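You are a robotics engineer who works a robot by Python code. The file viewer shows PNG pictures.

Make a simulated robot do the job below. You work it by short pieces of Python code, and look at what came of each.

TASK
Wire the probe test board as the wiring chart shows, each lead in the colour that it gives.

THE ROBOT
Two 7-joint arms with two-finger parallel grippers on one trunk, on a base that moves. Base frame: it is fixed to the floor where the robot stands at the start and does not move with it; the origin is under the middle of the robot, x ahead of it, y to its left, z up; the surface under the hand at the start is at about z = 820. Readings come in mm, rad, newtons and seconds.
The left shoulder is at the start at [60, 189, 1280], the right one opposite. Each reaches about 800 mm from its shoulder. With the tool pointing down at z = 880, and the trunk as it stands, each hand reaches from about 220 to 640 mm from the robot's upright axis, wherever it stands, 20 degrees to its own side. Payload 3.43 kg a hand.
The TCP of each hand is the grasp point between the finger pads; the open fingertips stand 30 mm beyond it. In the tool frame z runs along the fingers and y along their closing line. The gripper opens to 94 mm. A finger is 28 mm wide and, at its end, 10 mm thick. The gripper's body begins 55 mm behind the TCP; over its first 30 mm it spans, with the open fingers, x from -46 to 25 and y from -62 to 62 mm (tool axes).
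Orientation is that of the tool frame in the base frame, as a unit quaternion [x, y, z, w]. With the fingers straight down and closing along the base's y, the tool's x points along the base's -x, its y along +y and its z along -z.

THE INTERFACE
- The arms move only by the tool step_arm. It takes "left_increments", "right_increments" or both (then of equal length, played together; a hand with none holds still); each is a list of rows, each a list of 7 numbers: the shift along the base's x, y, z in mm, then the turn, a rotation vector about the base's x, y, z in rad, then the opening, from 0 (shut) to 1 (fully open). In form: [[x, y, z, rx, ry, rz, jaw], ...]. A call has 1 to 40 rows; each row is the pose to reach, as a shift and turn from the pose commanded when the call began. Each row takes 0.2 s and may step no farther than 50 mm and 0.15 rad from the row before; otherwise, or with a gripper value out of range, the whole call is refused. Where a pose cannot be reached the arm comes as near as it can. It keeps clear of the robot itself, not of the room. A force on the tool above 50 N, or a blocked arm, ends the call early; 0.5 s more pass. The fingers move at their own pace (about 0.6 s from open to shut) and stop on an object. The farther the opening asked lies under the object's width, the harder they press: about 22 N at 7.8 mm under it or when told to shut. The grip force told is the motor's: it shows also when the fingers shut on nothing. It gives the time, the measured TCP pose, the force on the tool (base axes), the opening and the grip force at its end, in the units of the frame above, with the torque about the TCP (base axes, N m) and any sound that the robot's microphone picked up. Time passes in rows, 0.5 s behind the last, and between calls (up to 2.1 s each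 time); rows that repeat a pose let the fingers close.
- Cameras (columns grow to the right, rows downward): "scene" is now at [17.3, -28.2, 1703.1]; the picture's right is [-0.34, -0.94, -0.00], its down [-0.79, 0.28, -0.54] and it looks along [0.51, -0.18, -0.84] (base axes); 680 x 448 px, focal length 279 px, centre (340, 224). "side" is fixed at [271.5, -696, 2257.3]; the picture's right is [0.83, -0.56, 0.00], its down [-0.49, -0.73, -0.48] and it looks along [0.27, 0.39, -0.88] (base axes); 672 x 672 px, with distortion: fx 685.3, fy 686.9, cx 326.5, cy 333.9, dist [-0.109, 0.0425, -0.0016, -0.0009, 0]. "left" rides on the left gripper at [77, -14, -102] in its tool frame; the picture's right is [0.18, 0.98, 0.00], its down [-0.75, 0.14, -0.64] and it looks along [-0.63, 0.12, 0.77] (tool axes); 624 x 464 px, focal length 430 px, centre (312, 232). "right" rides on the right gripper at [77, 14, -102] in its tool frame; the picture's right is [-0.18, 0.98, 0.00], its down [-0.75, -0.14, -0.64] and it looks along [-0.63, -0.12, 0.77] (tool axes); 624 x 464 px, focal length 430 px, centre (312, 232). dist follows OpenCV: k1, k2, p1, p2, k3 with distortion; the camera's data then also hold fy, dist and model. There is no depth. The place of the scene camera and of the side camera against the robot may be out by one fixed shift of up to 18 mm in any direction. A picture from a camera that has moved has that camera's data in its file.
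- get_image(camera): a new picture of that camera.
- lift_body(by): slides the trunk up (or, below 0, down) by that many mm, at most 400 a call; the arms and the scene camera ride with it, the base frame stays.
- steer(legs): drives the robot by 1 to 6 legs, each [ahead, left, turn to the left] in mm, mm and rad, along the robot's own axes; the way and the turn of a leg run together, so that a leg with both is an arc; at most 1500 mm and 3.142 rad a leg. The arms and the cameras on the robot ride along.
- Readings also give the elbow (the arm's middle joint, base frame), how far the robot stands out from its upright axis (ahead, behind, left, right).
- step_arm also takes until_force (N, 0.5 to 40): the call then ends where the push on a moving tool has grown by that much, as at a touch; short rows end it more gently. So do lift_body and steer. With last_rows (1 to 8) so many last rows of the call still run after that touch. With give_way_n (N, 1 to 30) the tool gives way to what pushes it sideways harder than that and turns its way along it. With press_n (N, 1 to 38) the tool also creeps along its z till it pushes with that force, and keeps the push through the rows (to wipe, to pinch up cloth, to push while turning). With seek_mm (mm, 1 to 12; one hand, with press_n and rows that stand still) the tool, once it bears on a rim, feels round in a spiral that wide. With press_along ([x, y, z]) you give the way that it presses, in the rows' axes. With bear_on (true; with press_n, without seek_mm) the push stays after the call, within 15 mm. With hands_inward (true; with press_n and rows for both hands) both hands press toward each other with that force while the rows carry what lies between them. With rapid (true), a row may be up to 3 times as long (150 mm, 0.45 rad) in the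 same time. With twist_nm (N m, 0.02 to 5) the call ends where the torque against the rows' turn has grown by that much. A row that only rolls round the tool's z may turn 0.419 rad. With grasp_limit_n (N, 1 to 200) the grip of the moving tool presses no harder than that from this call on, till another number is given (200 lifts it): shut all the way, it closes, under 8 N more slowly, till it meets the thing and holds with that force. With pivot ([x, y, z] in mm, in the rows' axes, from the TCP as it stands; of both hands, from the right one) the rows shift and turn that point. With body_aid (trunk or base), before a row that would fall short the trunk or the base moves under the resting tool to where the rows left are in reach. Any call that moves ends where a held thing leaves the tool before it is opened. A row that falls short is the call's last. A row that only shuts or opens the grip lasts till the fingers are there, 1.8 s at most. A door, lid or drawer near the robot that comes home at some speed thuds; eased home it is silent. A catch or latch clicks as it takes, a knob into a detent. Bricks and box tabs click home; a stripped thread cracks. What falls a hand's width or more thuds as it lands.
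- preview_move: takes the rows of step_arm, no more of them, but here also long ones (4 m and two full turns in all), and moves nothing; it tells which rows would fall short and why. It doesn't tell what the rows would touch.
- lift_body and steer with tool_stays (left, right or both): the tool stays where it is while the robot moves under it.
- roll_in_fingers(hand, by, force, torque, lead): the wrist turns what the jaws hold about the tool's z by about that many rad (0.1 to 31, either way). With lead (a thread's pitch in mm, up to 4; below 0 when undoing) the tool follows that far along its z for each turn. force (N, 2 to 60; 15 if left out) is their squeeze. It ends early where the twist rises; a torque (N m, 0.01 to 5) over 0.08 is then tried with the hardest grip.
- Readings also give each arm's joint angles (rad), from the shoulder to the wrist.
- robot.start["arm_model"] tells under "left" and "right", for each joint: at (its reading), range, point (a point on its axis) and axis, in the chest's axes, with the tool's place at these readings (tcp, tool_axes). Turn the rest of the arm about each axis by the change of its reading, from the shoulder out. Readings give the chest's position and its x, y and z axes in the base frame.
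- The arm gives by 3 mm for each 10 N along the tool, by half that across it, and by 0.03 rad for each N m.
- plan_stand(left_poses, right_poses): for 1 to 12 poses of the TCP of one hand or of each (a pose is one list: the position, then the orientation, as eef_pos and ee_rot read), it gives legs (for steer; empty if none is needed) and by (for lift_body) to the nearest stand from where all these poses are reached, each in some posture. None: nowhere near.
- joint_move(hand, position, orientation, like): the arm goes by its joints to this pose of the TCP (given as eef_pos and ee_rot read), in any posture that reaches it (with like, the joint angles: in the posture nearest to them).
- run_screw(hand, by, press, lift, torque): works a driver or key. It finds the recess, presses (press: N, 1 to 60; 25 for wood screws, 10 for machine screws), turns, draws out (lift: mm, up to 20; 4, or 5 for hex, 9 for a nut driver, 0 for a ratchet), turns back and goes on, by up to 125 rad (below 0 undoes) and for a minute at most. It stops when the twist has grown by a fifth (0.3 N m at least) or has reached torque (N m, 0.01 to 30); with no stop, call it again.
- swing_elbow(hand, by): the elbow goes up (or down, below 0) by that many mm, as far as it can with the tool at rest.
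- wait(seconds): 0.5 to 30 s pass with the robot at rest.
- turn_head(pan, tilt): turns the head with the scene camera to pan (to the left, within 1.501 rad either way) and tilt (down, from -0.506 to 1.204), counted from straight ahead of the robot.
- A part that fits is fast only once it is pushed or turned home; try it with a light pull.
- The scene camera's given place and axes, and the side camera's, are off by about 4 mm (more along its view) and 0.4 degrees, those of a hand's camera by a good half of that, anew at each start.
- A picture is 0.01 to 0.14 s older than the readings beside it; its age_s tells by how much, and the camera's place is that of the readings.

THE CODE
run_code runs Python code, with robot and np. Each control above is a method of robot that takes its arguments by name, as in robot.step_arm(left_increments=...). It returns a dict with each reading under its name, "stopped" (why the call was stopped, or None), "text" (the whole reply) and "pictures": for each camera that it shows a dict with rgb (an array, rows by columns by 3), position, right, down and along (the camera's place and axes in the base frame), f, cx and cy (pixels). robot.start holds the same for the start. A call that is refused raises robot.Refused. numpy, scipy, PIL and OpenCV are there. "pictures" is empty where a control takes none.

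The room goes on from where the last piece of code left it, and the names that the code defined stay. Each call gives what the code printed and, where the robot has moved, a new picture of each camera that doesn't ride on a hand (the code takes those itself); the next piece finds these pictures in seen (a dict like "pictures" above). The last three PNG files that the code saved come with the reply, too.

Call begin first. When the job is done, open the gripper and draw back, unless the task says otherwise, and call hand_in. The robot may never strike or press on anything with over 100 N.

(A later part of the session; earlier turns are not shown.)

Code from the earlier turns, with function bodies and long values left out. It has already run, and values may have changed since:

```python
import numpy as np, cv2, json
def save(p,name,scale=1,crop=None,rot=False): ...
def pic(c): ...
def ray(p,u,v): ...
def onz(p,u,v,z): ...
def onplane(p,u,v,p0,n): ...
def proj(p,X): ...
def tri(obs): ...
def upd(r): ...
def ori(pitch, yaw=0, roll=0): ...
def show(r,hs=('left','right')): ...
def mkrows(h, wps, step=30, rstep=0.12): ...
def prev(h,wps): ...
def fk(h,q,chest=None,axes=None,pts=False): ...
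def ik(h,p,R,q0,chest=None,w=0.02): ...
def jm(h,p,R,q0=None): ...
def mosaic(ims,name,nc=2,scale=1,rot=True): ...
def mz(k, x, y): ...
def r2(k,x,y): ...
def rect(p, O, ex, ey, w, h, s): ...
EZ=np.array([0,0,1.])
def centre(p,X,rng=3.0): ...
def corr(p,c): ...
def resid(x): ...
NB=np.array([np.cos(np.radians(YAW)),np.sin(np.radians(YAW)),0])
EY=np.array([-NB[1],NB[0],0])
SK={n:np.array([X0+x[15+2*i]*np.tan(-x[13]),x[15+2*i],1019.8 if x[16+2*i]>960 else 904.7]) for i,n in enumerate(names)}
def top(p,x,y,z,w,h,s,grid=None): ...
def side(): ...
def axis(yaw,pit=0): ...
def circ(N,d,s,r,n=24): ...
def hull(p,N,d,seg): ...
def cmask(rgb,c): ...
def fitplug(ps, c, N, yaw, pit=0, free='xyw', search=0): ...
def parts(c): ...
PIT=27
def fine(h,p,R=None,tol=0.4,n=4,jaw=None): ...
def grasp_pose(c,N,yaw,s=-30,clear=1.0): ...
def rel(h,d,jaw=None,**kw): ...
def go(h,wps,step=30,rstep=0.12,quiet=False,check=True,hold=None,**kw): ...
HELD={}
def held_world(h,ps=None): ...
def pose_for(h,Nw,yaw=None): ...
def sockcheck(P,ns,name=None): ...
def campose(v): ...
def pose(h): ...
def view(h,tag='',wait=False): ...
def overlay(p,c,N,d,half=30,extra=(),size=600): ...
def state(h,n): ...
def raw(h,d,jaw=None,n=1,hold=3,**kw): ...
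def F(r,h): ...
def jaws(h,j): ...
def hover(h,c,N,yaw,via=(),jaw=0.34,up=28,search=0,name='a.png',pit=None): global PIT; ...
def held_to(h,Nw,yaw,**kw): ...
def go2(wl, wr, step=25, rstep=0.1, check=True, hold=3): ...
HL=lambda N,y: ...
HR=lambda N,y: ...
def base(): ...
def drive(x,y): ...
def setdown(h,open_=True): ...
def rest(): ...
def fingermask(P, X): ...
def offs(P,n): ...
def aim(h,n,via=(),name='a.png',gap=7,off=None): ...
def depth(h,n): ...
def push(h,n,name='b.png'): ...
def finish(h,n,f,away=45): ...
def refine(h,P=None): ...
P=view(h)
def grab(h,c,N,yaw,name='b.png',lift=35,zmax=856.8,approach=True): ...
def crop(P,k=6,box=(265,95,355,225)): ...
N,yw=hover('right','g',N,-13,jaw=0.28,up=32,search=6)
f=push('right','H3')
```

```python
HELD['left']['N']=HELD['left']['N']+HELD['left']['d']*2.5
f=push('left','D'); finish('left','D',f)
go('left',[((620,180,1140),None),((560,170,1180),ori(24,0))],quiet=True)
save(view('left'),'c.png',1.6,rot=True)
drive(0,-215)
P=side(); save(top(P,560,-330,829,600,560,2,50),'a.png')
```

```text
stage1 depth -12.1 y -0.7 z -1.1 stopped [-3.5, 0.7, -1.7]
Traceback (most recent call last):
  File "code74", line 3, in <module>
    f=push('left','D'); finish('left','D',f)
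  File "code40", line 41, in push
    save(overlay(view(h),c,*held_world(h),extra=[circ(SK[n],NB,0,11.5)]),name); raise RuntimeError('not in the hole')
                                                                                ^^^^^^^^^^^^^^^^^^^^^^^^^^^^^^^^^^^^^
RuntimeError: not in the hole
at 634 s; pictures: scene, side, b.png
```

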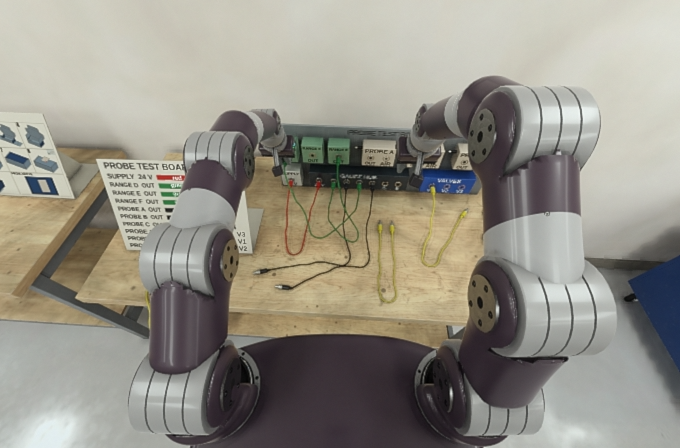

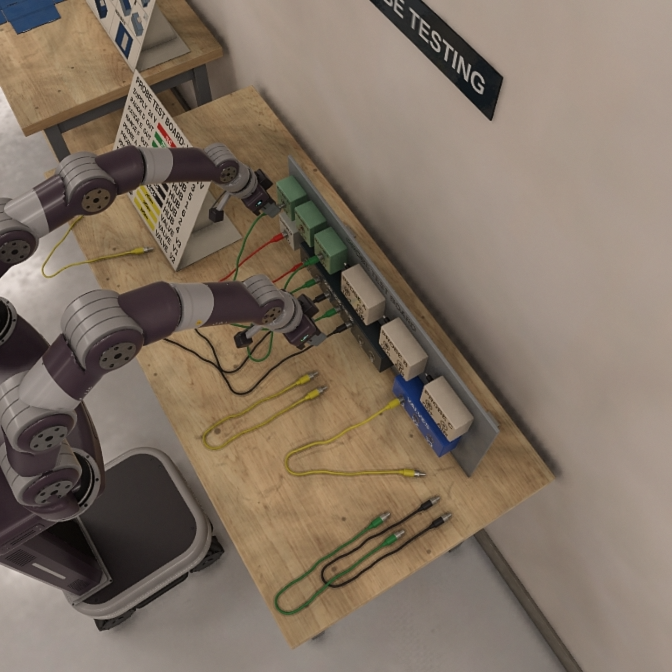

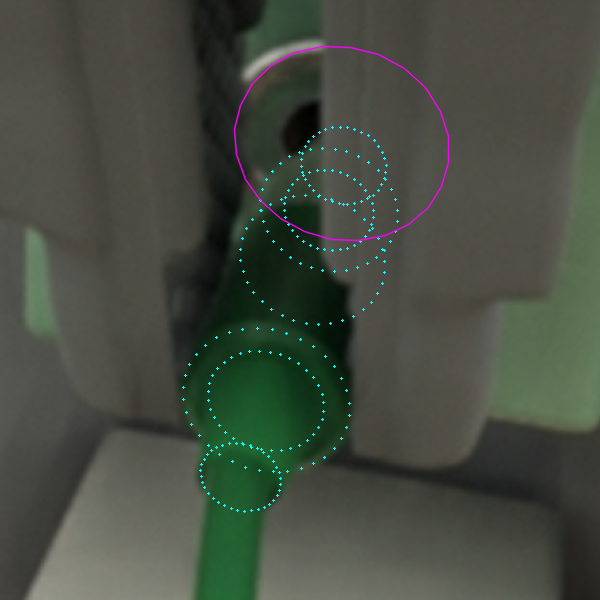

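```python
h='left'; raw(h,-NB*8,n=3)
def adjust(h,fw=0,up=0,tilt=0):
    H=HELD[h]; d=H['d']; u=np.array([-d[2],0,d[0]]); u*=-np.sign(u[2])
    H['N']=H['N']+d*fw+u*up; a=np.radians(tilt); H['d']=d*np.cos(a)+u*np.sin(a)
P=view(h); im0=overlay(P,'g',*held_world(h,P['pose']))
adjust(h,0.5,-1.8,-5); im1=overlay(P,'g',*held_world(h,P['pose']))
save((255*(np.hstack([im0,im1])/255.)**.6).astype(np.uint8),'c.png')
aim('left','D')
```

```text
aim D {'E': [1.4, 1.5, 0.1]} err 0.9 -0.4 depth -16.3
 aim D {'E': [1.4, 1.5, 0.1]} err 0.9 -0.3 depth -16.6
 aim D {'E': [0.2, 1.2, 0.1]} err -0.0 -0.3 depth -16.4
at 640 s; pictures: scene, side, c.png, a.png
```

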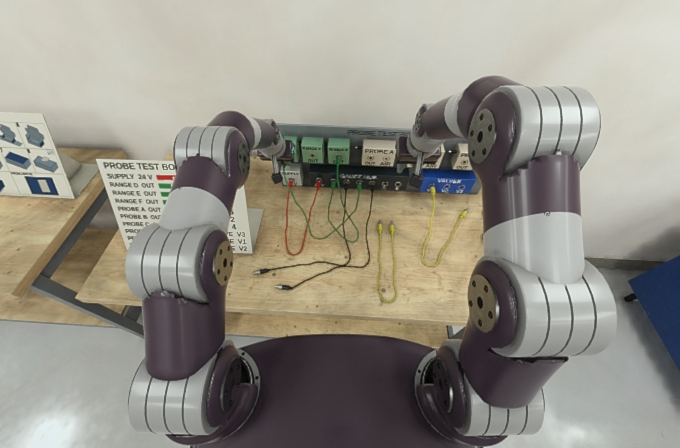

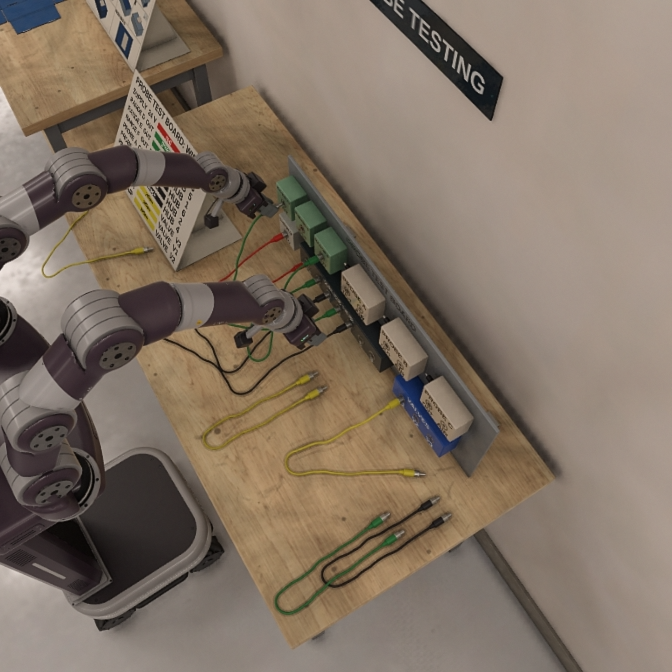

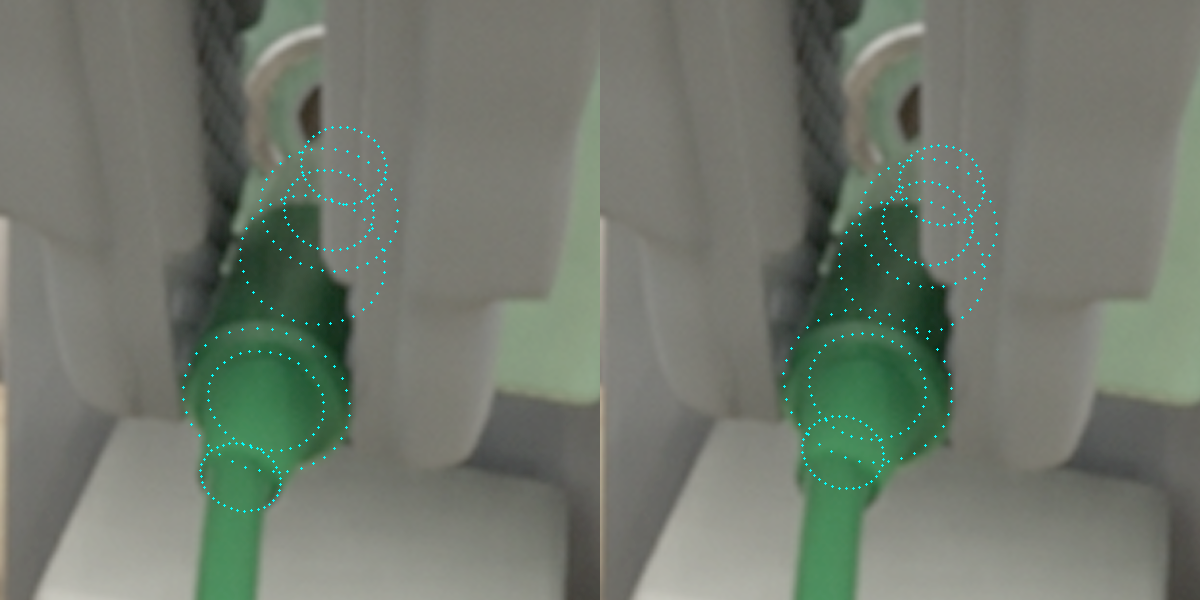

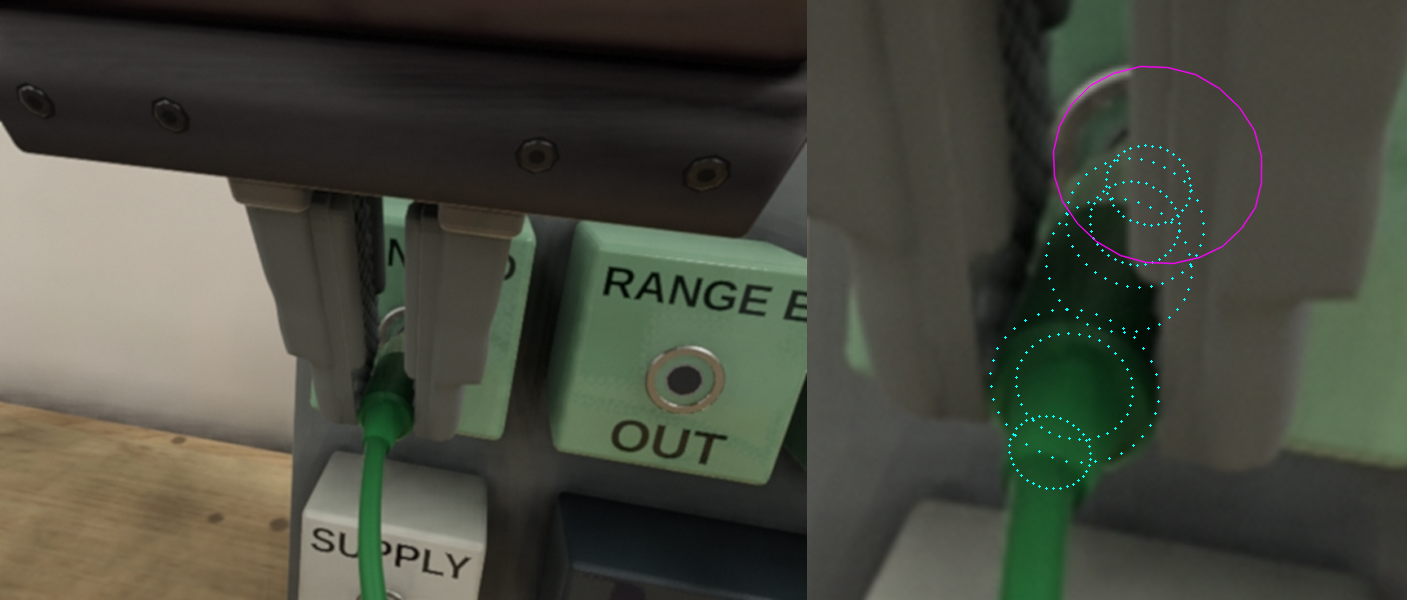

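```python
adjust(h,-0.5,0.7,2.7)
aim('left','D',gap=5)
f=push('left','D'); finish('left','D',f)
go('left',[((620,180,1140),None),((560,170,1180),ori(24,0))],quiet=True)
save(view('left'),'c.png',1.6,rot=True)
```

```text
aim D {'E': [-0.2, -0.2, 0.1]} err -1.1 -0.1 depth -16.3
 aim D {'E': [1.7, 1.6, 0.1]} err 1.0 1.4 depth -13.4
 aim D {'E': [0.1, 0.2, 0.1]} err -0.9 -1.4 depth -16.2
 aim D {'E': [0.9, 0.9, 0.1]} err 0.5 0.2 depth -15.1
 stage1 depth -12.6 y 0.9 z 0.3 stopped [-0.7, -0.1, -1.6]
Traceback (most recent call last):
  File "code76", line 4, in <module>
    f=push('left','D'); finish('left','D',f)
  File "code40", line 41, in push
    save(overlay(view(h),c,*held_world(h),extra=[circ(SK[n],NB,0,11.5)]),name); raise RuntimeError('not in the hole')
                                                                                ^^^^^^^^^^^^^^^^^^^^^^^^^^^^^^^^^^^^^
RuntimeError: not in the hole
at 647 s; pictures: scene, side, a.png, b.png
```

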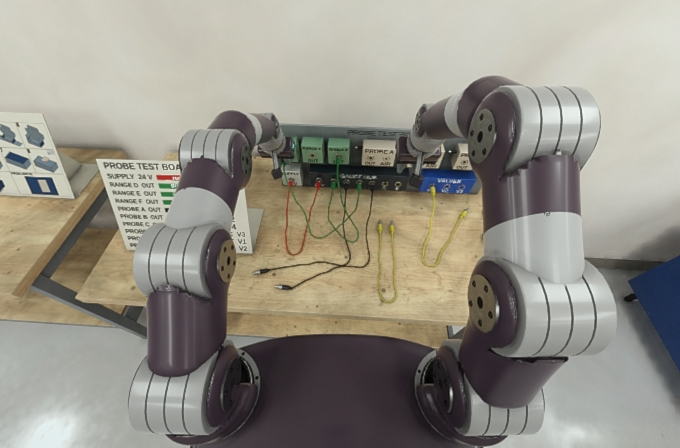

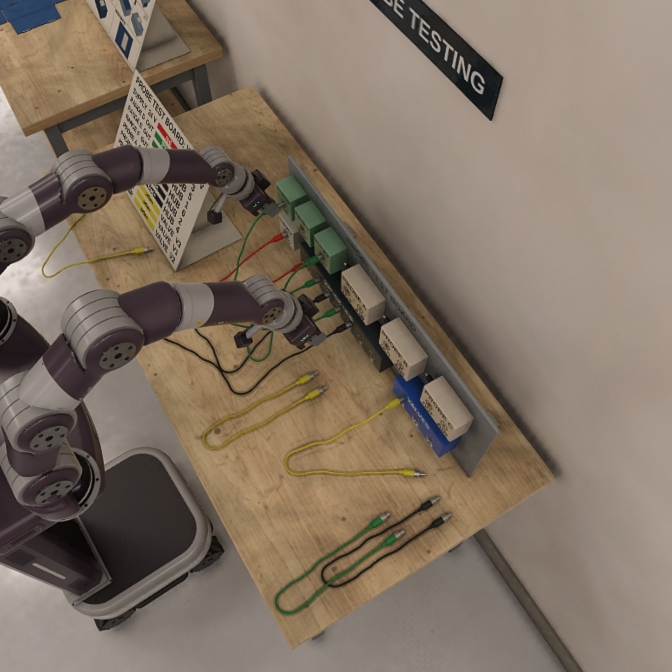

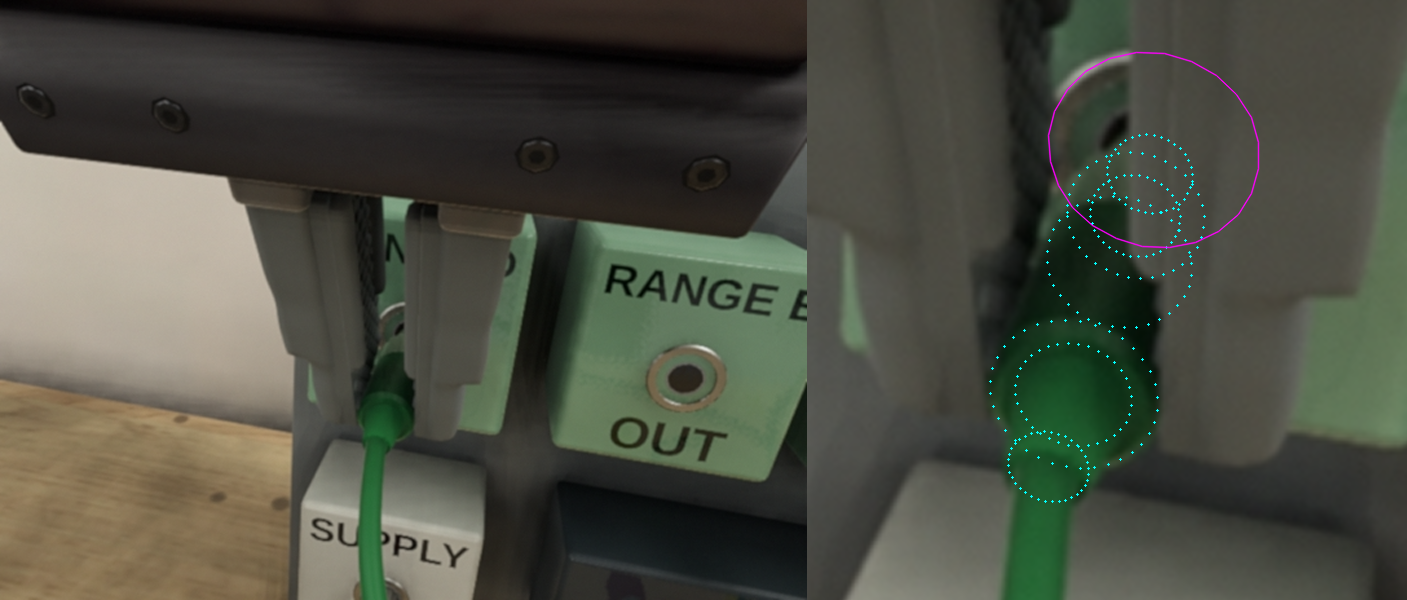

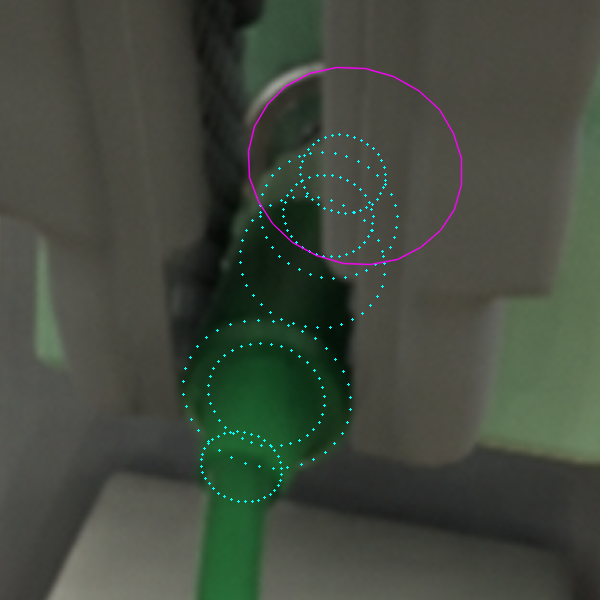

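```python
raw(h,-NB*4,n=2); raw(h,-EY*2.5,n=2); print(state(h,'D'))
P=view(h); im=overlay(P,'g',*held_world(h,P['pose']),extra=[circ(SK['D'],NB,0,11.5)])
save(np.hstack([(255*(im/255.)**.6).astype(np.uint8),cv2.resize(crop(P),(415,600))]),'a.png')
f=push('left','D')
```

```text
depth -14.6 y -2.7 z -0.7
 stage1 depth -12.6 y -2.9 z -0.4 stopped [-3.2, 0.7, -0.8]
Traceback (most recent call last):
  File "code77", line 5, in <module>
    f=push('left','D')
  File "code40", line 41, in push
    save(overlay(view(h),c,*held_world(h),extra=[circ(SK[n],NB,0,11.5)]),name); raise RuntimeError('not in the hole')
                                                                                ^^^^^^^^^^^^^^^^^^^^^^^^^^^^^^^^^^^^^
RuntimeError: not in the hole
at 651 s; pictures: scene, side, a.png, b.png
```

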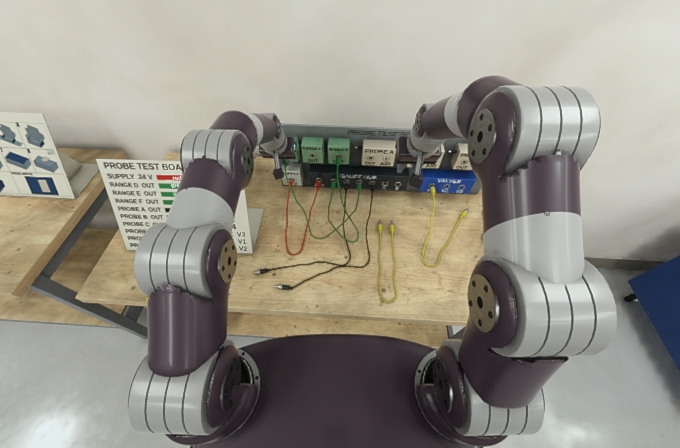

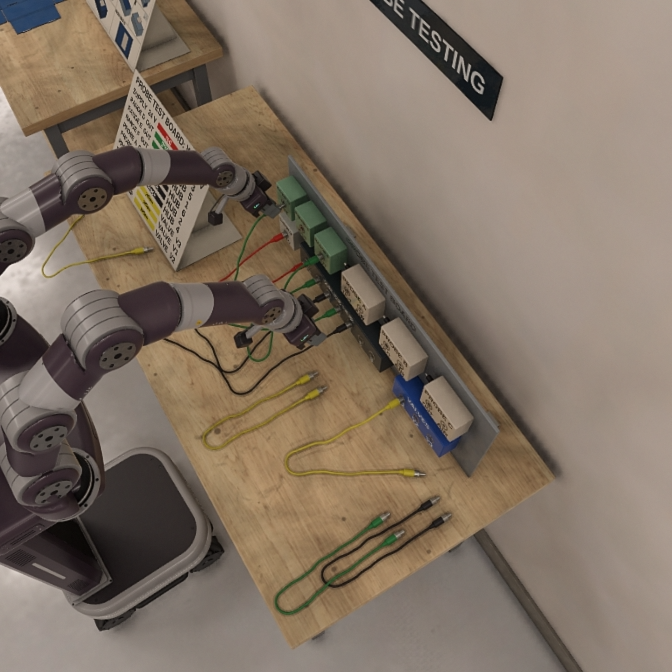

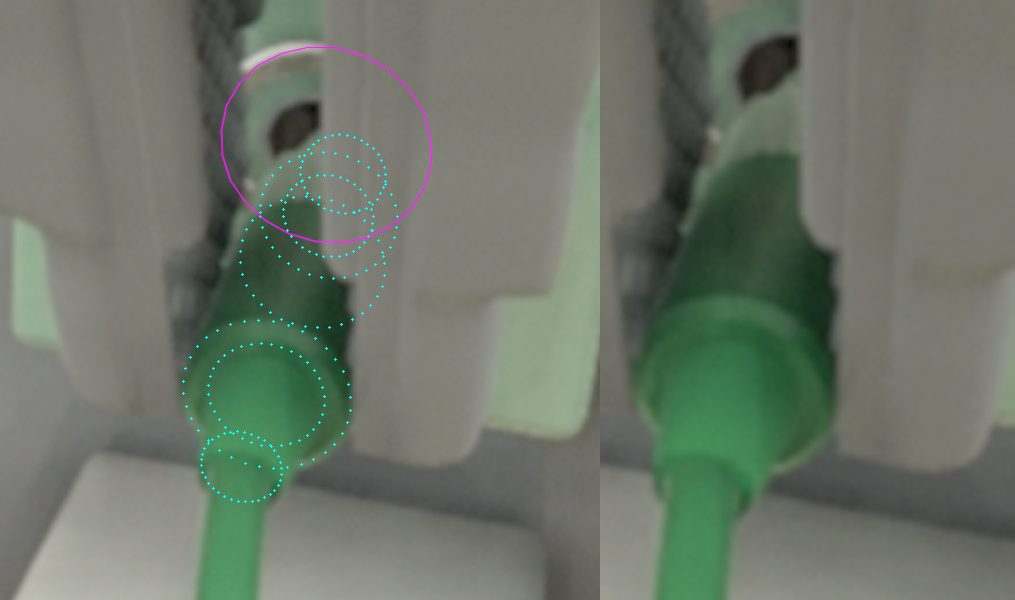

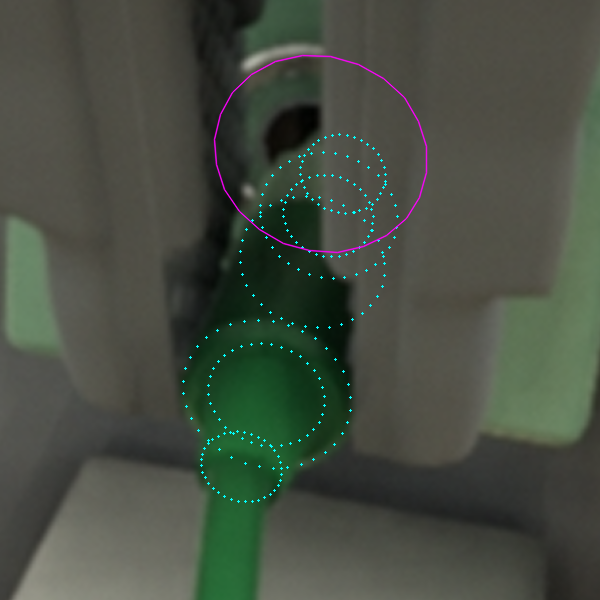

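```python
raw(h,-NB*3,n=2); raw(h,EY*2.3+EZ*2.3,n=2); print(state(h,'D'))
P=view(h); im=overlay(P,'g',*held_world(h,P['pose']),extra=[circ(SK['D'],NB,0,11.5)])
r=upd(robot.step_arm(left_increments=[[0,0,0,0,0,0,0]]*10,press_n=14,press_along=[float(x) for x in NB],seek_mm=3)); show(r,(h,)); print(r['text'].splitlines()[-3:]); print(state(h,'D'))
P=view(h); im2=overlay(P,'g',*held_world(h,P['pose']),extra=[circ(SK['D'],NB,0,11.5)])
save((255*(np.hstack([im,im2])/255.)**.6).astype(np.uint8),'a.png')
```

```text
depth -14.2 y -0.9 z 1.8
t 658.7 stopped stopped in row 10 (left hand): it sank and bears again, or is held from two sides; the commanded pose is now the measured one
  left [715.3, 187.1, 1049.0] pitch 21.5 roll -0.2 yaw -3.2 F [-5.5, -0.4, 0.6] T [-0.01, 0.04, -0.03] w 12.9 g 22.4
   heard snap
['head pan, tilt: [0.0, 0.948]', 'heard: snap', 'stopped in row 10 (left hand): it sank and bears again, or is held from two sides; the commanded pose is now the measured one']
depth -2.0 y 2.0 z 2.2
at 659 s; pictures: scene, side, a.png
```

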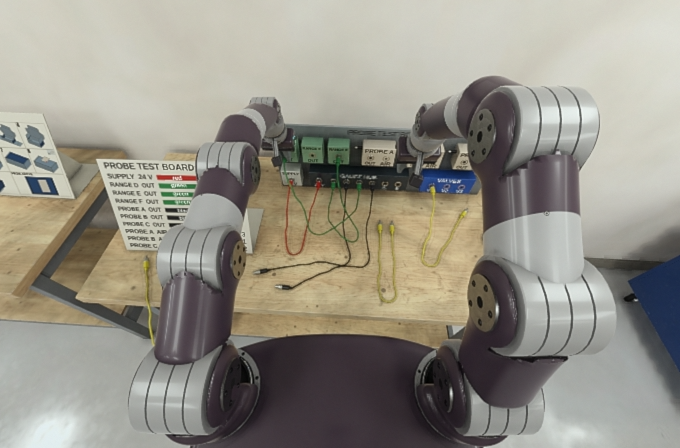

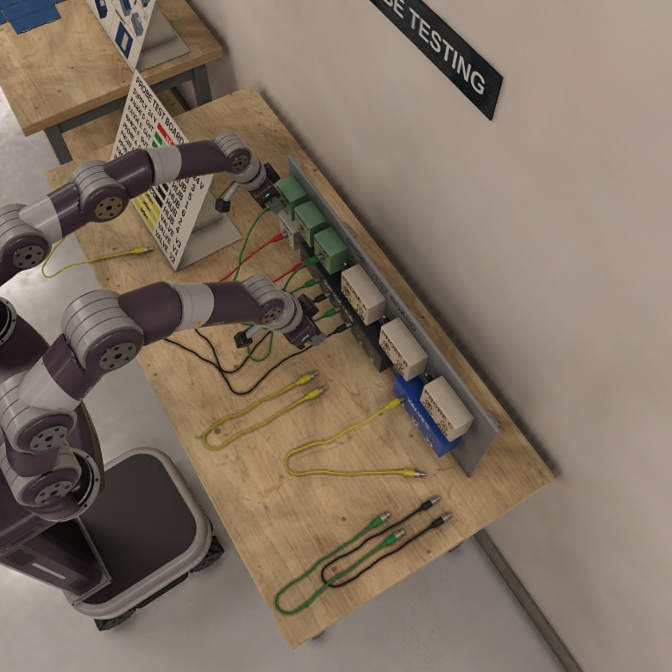

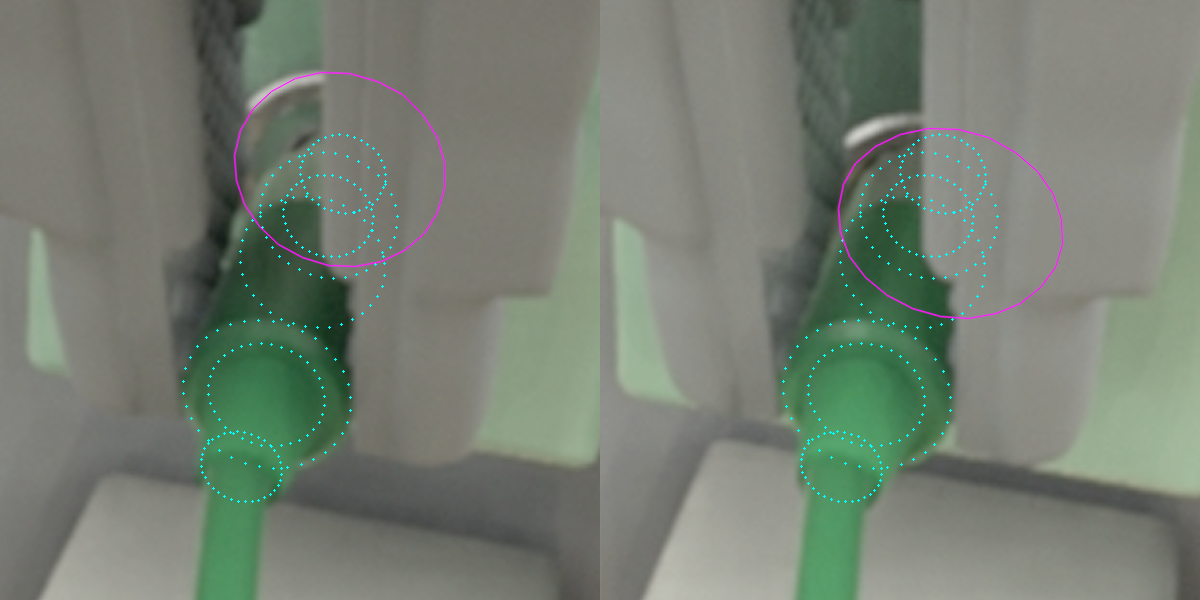

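```python
r=upd(robot.wait(seconds=0.6)); f=F(r,h); print(f,r['left_ft_torque'],r['left_joint angles'])
finish('left','D',f)
go('left',[((640,175,1130),ori(27,0))],quiet=True)
go('left',[((590,215,1130),ori(28,-25),0.9)],quiet=True)
P=view('left'); save(P,'c.png',1.6,rot=True)
save(np.hstack([overlay(P,'g',SK['D'],NB,half=45),overlay(P,'g',SK['F'],NB,half=45)]),'a.png')
```

```text
[-5.24  0.09 -0.06] [-0.02, 0.05, 0.01] [-0.017, 1.148, 0.115, 0.658, 0.024, 0.846, -0.052]
 pull 4.9 N depth -1.4 -> -2.9
at 668 s; pictures: scene, side, c.png, a.png
```

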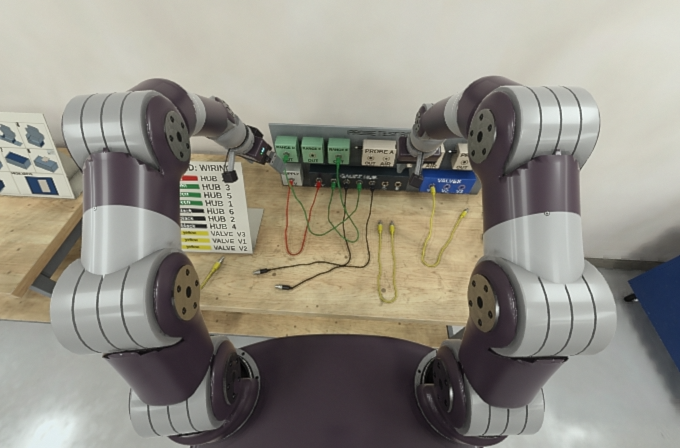

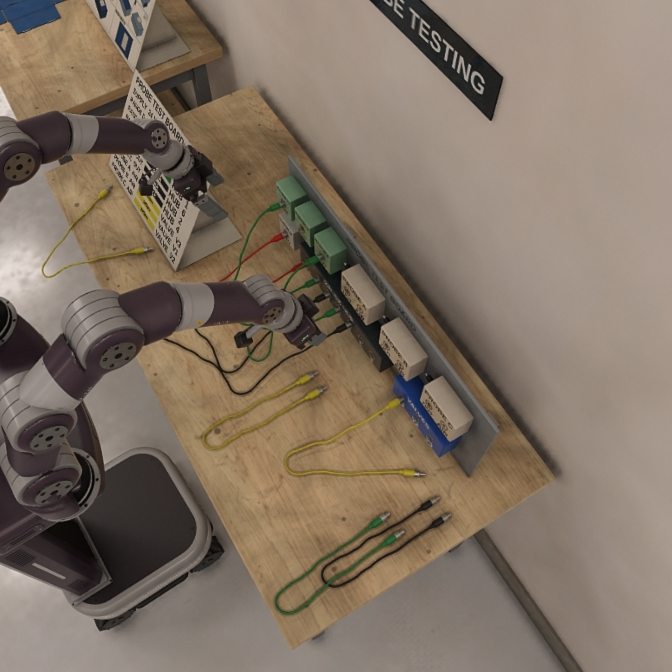

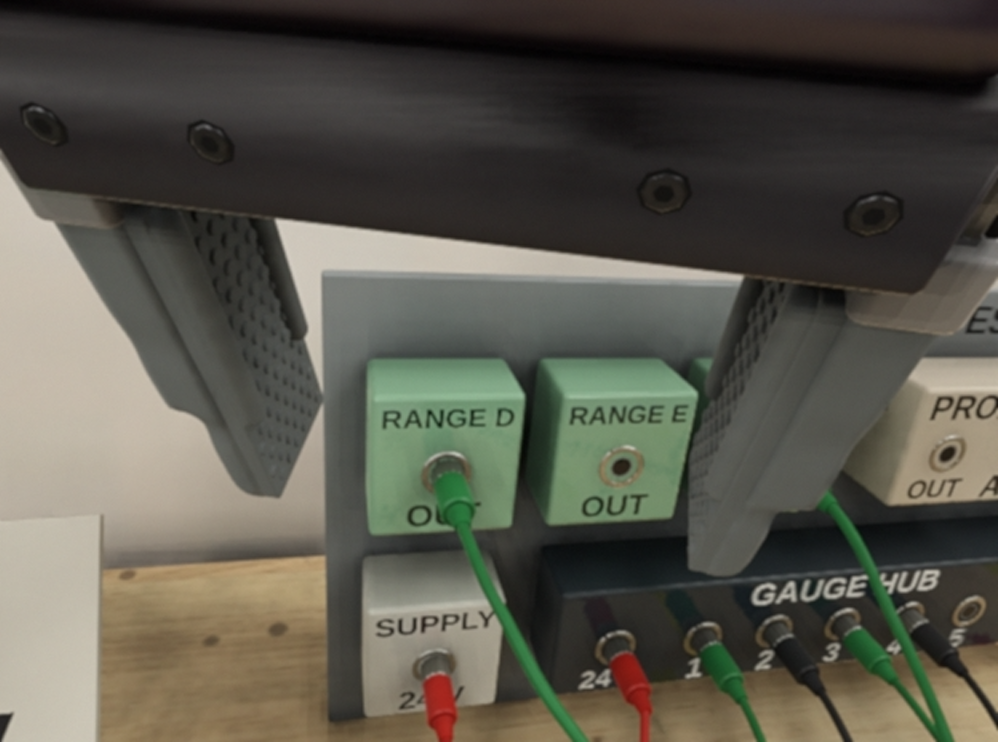

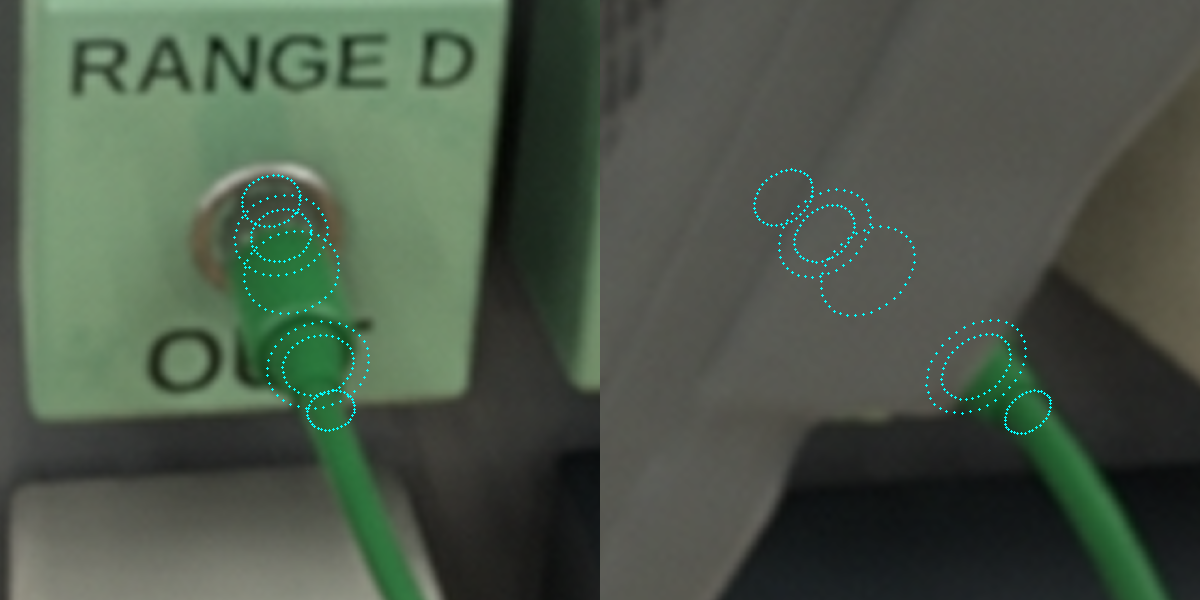

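```python
go('left',[((540,190,1190),ori(24,0),0.3)],quiet=True)
drive(-5,-200)
go('right',[((560,-420,1050),ori(PIT,-20))],quiet=True)
P=view('right'); save(top(P,640,-430,829,200,200,4,20),'c.png')
N,yw=hover('right','y',(668,-452),-35,jaw=0.32,search=12)
```

```text
base [-7.1, -199.5, -0.001] None 
right plug [ 663.3 -451.1  829.4] yaw -41.2 score 244 [-0.023, 1.101, 0.571, 0.717, -0.663, 0.45, 1.201]
at 675 s; pictures: scene, side, c.png, a.png
```

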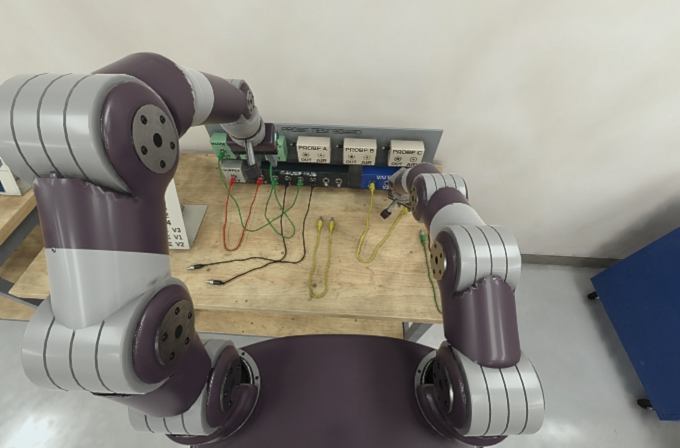

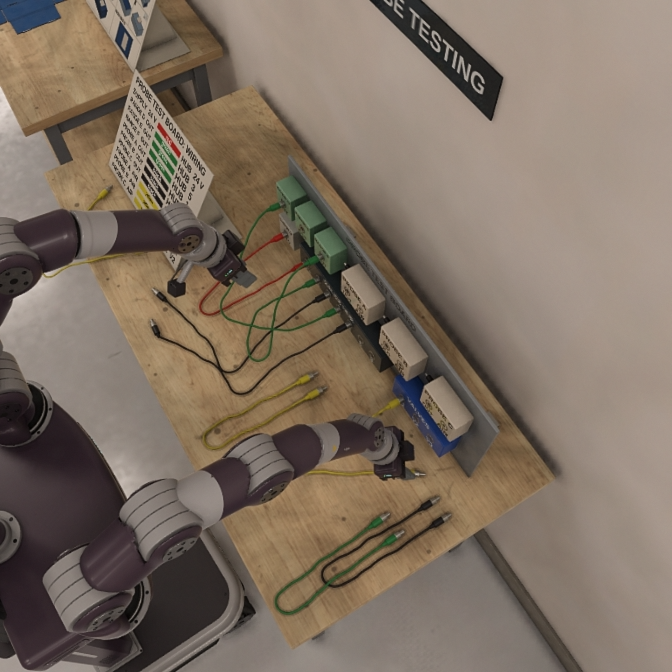

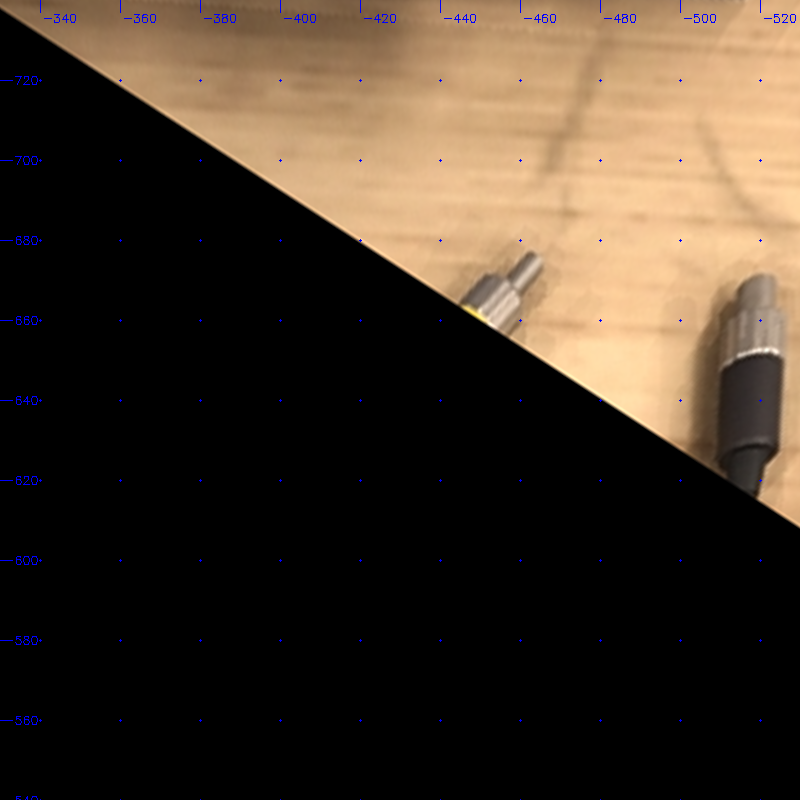

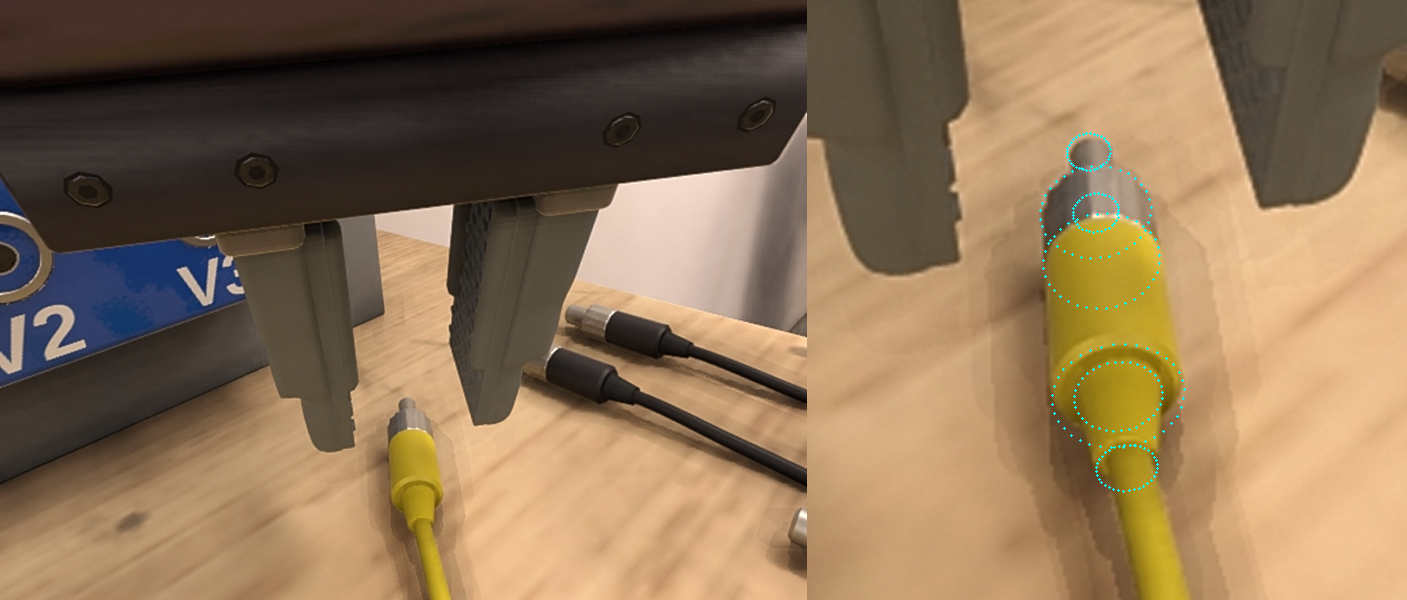

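```python
grab('right','y',N,yw,name='c.png')
aim('right','Ba',via=[HR((655,-420,950),-20),HR((655,-330,1030),-5)])
```

```text
touch z 852.5 stopped [-0.6, 0.6, 1.0]
width 13.4 fw 32.4 down 24.8
 seat shift -1.0
 aim Ba {'Co': [-0.1, -0.2, 0.1], 'Bo': [0.8, -0.3, 0.0], 'V2': [-0.5, -0.7, 0.2], 'V3': [-0.7, -0.6, 0.2]} err 0.2 -0.8 depth -21.6
 aim Ba {'Co': [-0.1, -0.3, 0.1], 'Bo': [0.8, -0.4, 0.0], 'V2': [-0.4, -0.7, 0.2], 'V3': [-0.7, -0.6, 0.2]} err 0.2 -0.8 depth -21.6
 aim Ba {'Co': [-0.9, -0.1, 0.1], 'Bo': [-0.6, 0.0, 0.0], 'V2': [-1.3, -0.1, 0.2], 'V3': [-1.5, -0.1, 0.2]} err -0.2 -0.3 depth -19.7
at 689 s; pictures: scene, side, c.png, a.png
```

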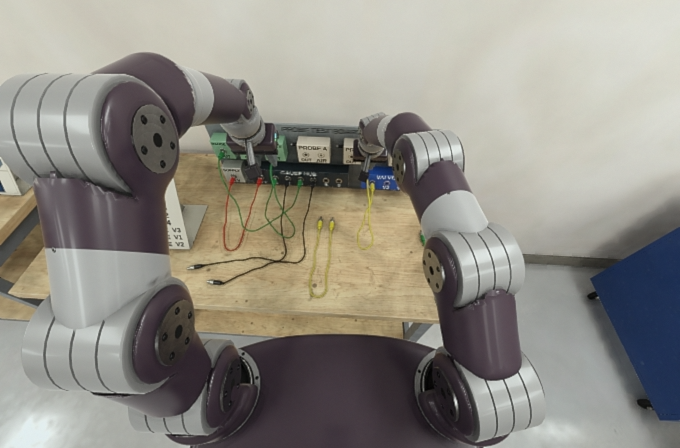

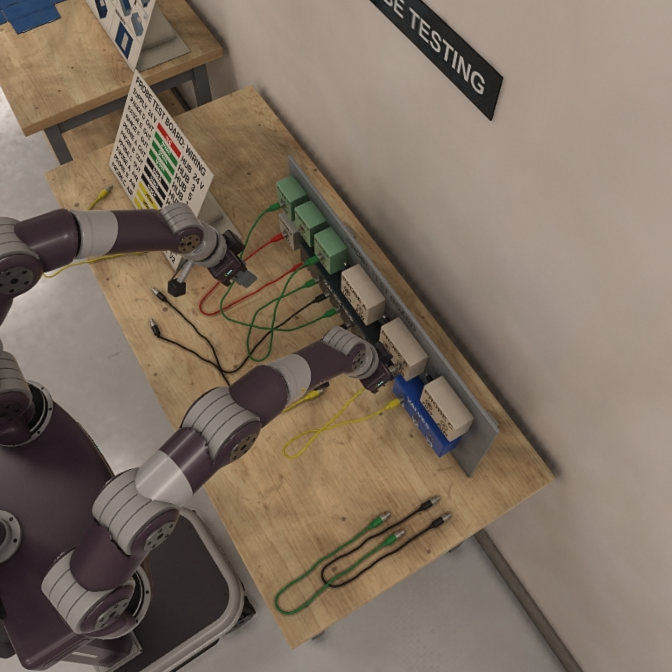

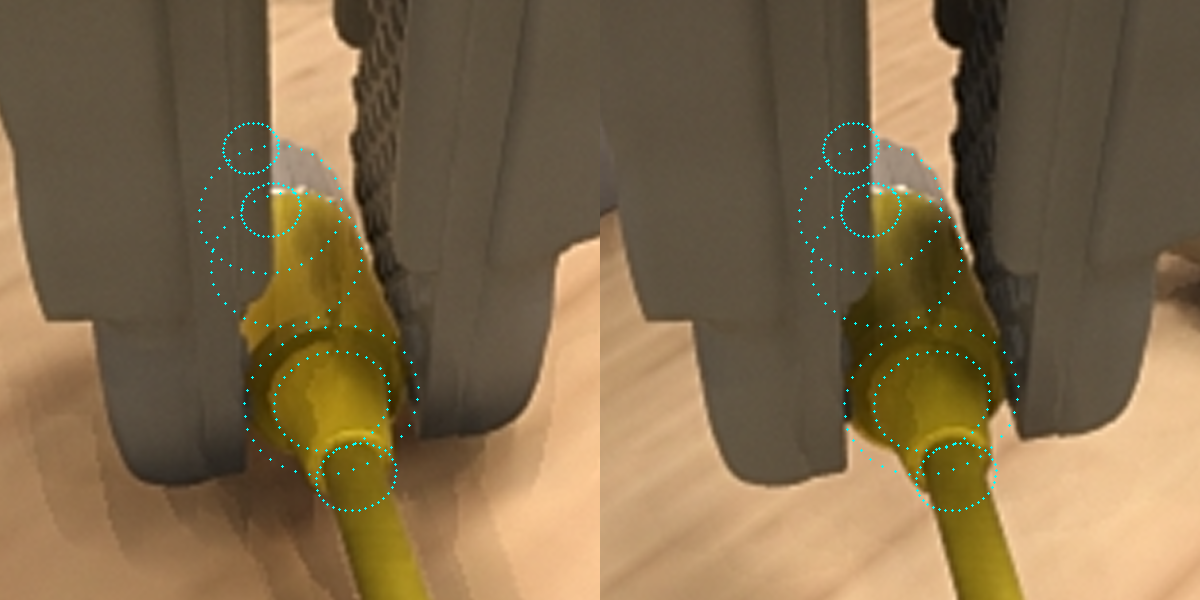

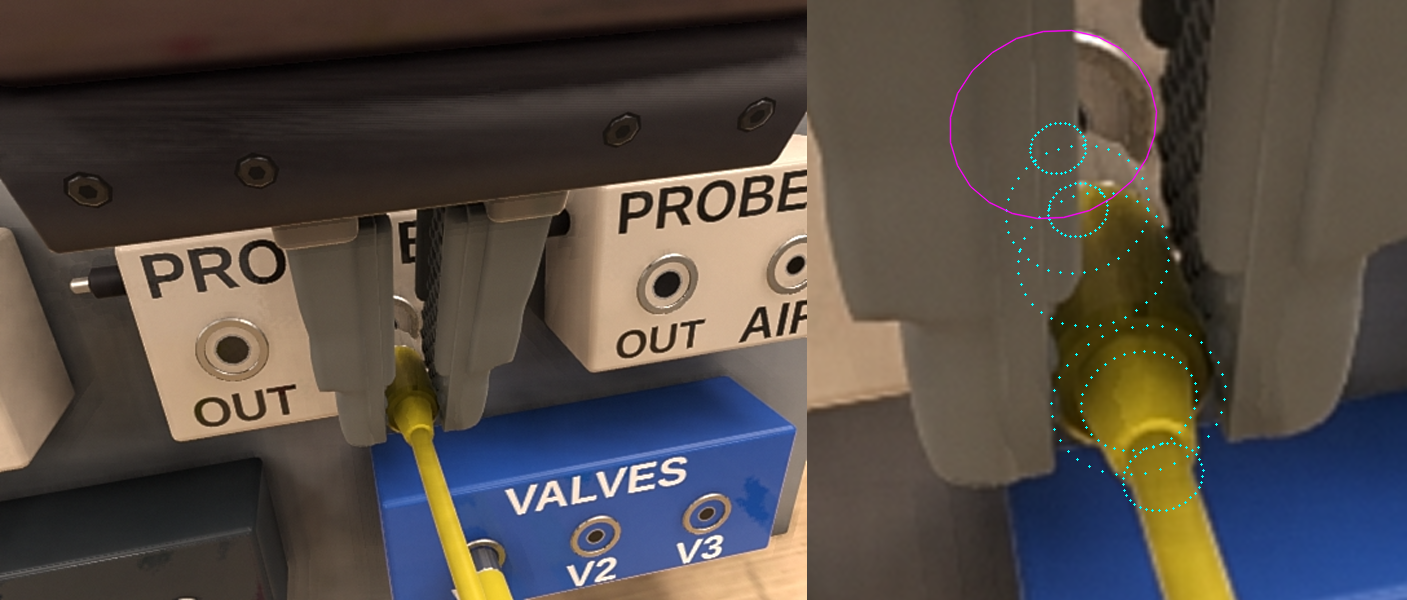

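```python
def insert(h,n,name='b.png'):
    refine(h)
    try: f=push(h,n,name)
    except RuntimeError as e:
        if 'not in the hole' not in str(e): raise
        print(' seeking'); raw(h,-NB*2,n=1)
        r=upd(robot.step_arm(**{h+'_increments':[[0,0,0,0,0,0,0]]*10},press_n=16,press_along=[float(x) for x in NB],seek_mm=4)); show(r,(h,)); print(state(h,n))
        save(overlay(view(h),HELD[h]['c'],*held_world(h),extra=[circ(SK[n],NB,0,11.5)]),name)
        if 'snap' not in str(r.get('heard','')): raise RuntimeError('no snap after seek')
        f=F(upd(robot.wait(seconds=0.6)),h)
    finish(h,n,f)
insert('right','Ba')
go('right',[((610,-290,1130),None),((520,-200,1120),ori(20,0))],quiet=True)
go('right',[((480,-170,1000),ori(12,0),0.9)],quiet=True)
P=view('right'); save(P,'a.png',1.6,rot=True); save(pic('scene'),'c.png',3,(170,110,470,330))
```

```text
seat shift 1.4
 stage1 depth -15.0 y 0.5 z 1.0 stopped [0.1, 1.8, 0.9]
 seeking
t 698.0 stopped stopped in row 10 (right hand): it sank and bears again, or is held from two sides; the commanded pose is now the measured one
  right [687.6, -289.1, 1047.7] pitch 17.6 roll 0.5 yaw -3.3 F [-4.6, 0.3, 0.4] T [-0.02, 0.07, -0.07] w 13.5 g 21.5
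   heard snap
depth 0.7 y 1.5 z -2.2
 pull 4.7 N depth -0.2 -> -1.6
at 710 s; pictures: scene, side, b.png, a.png, c.png
```

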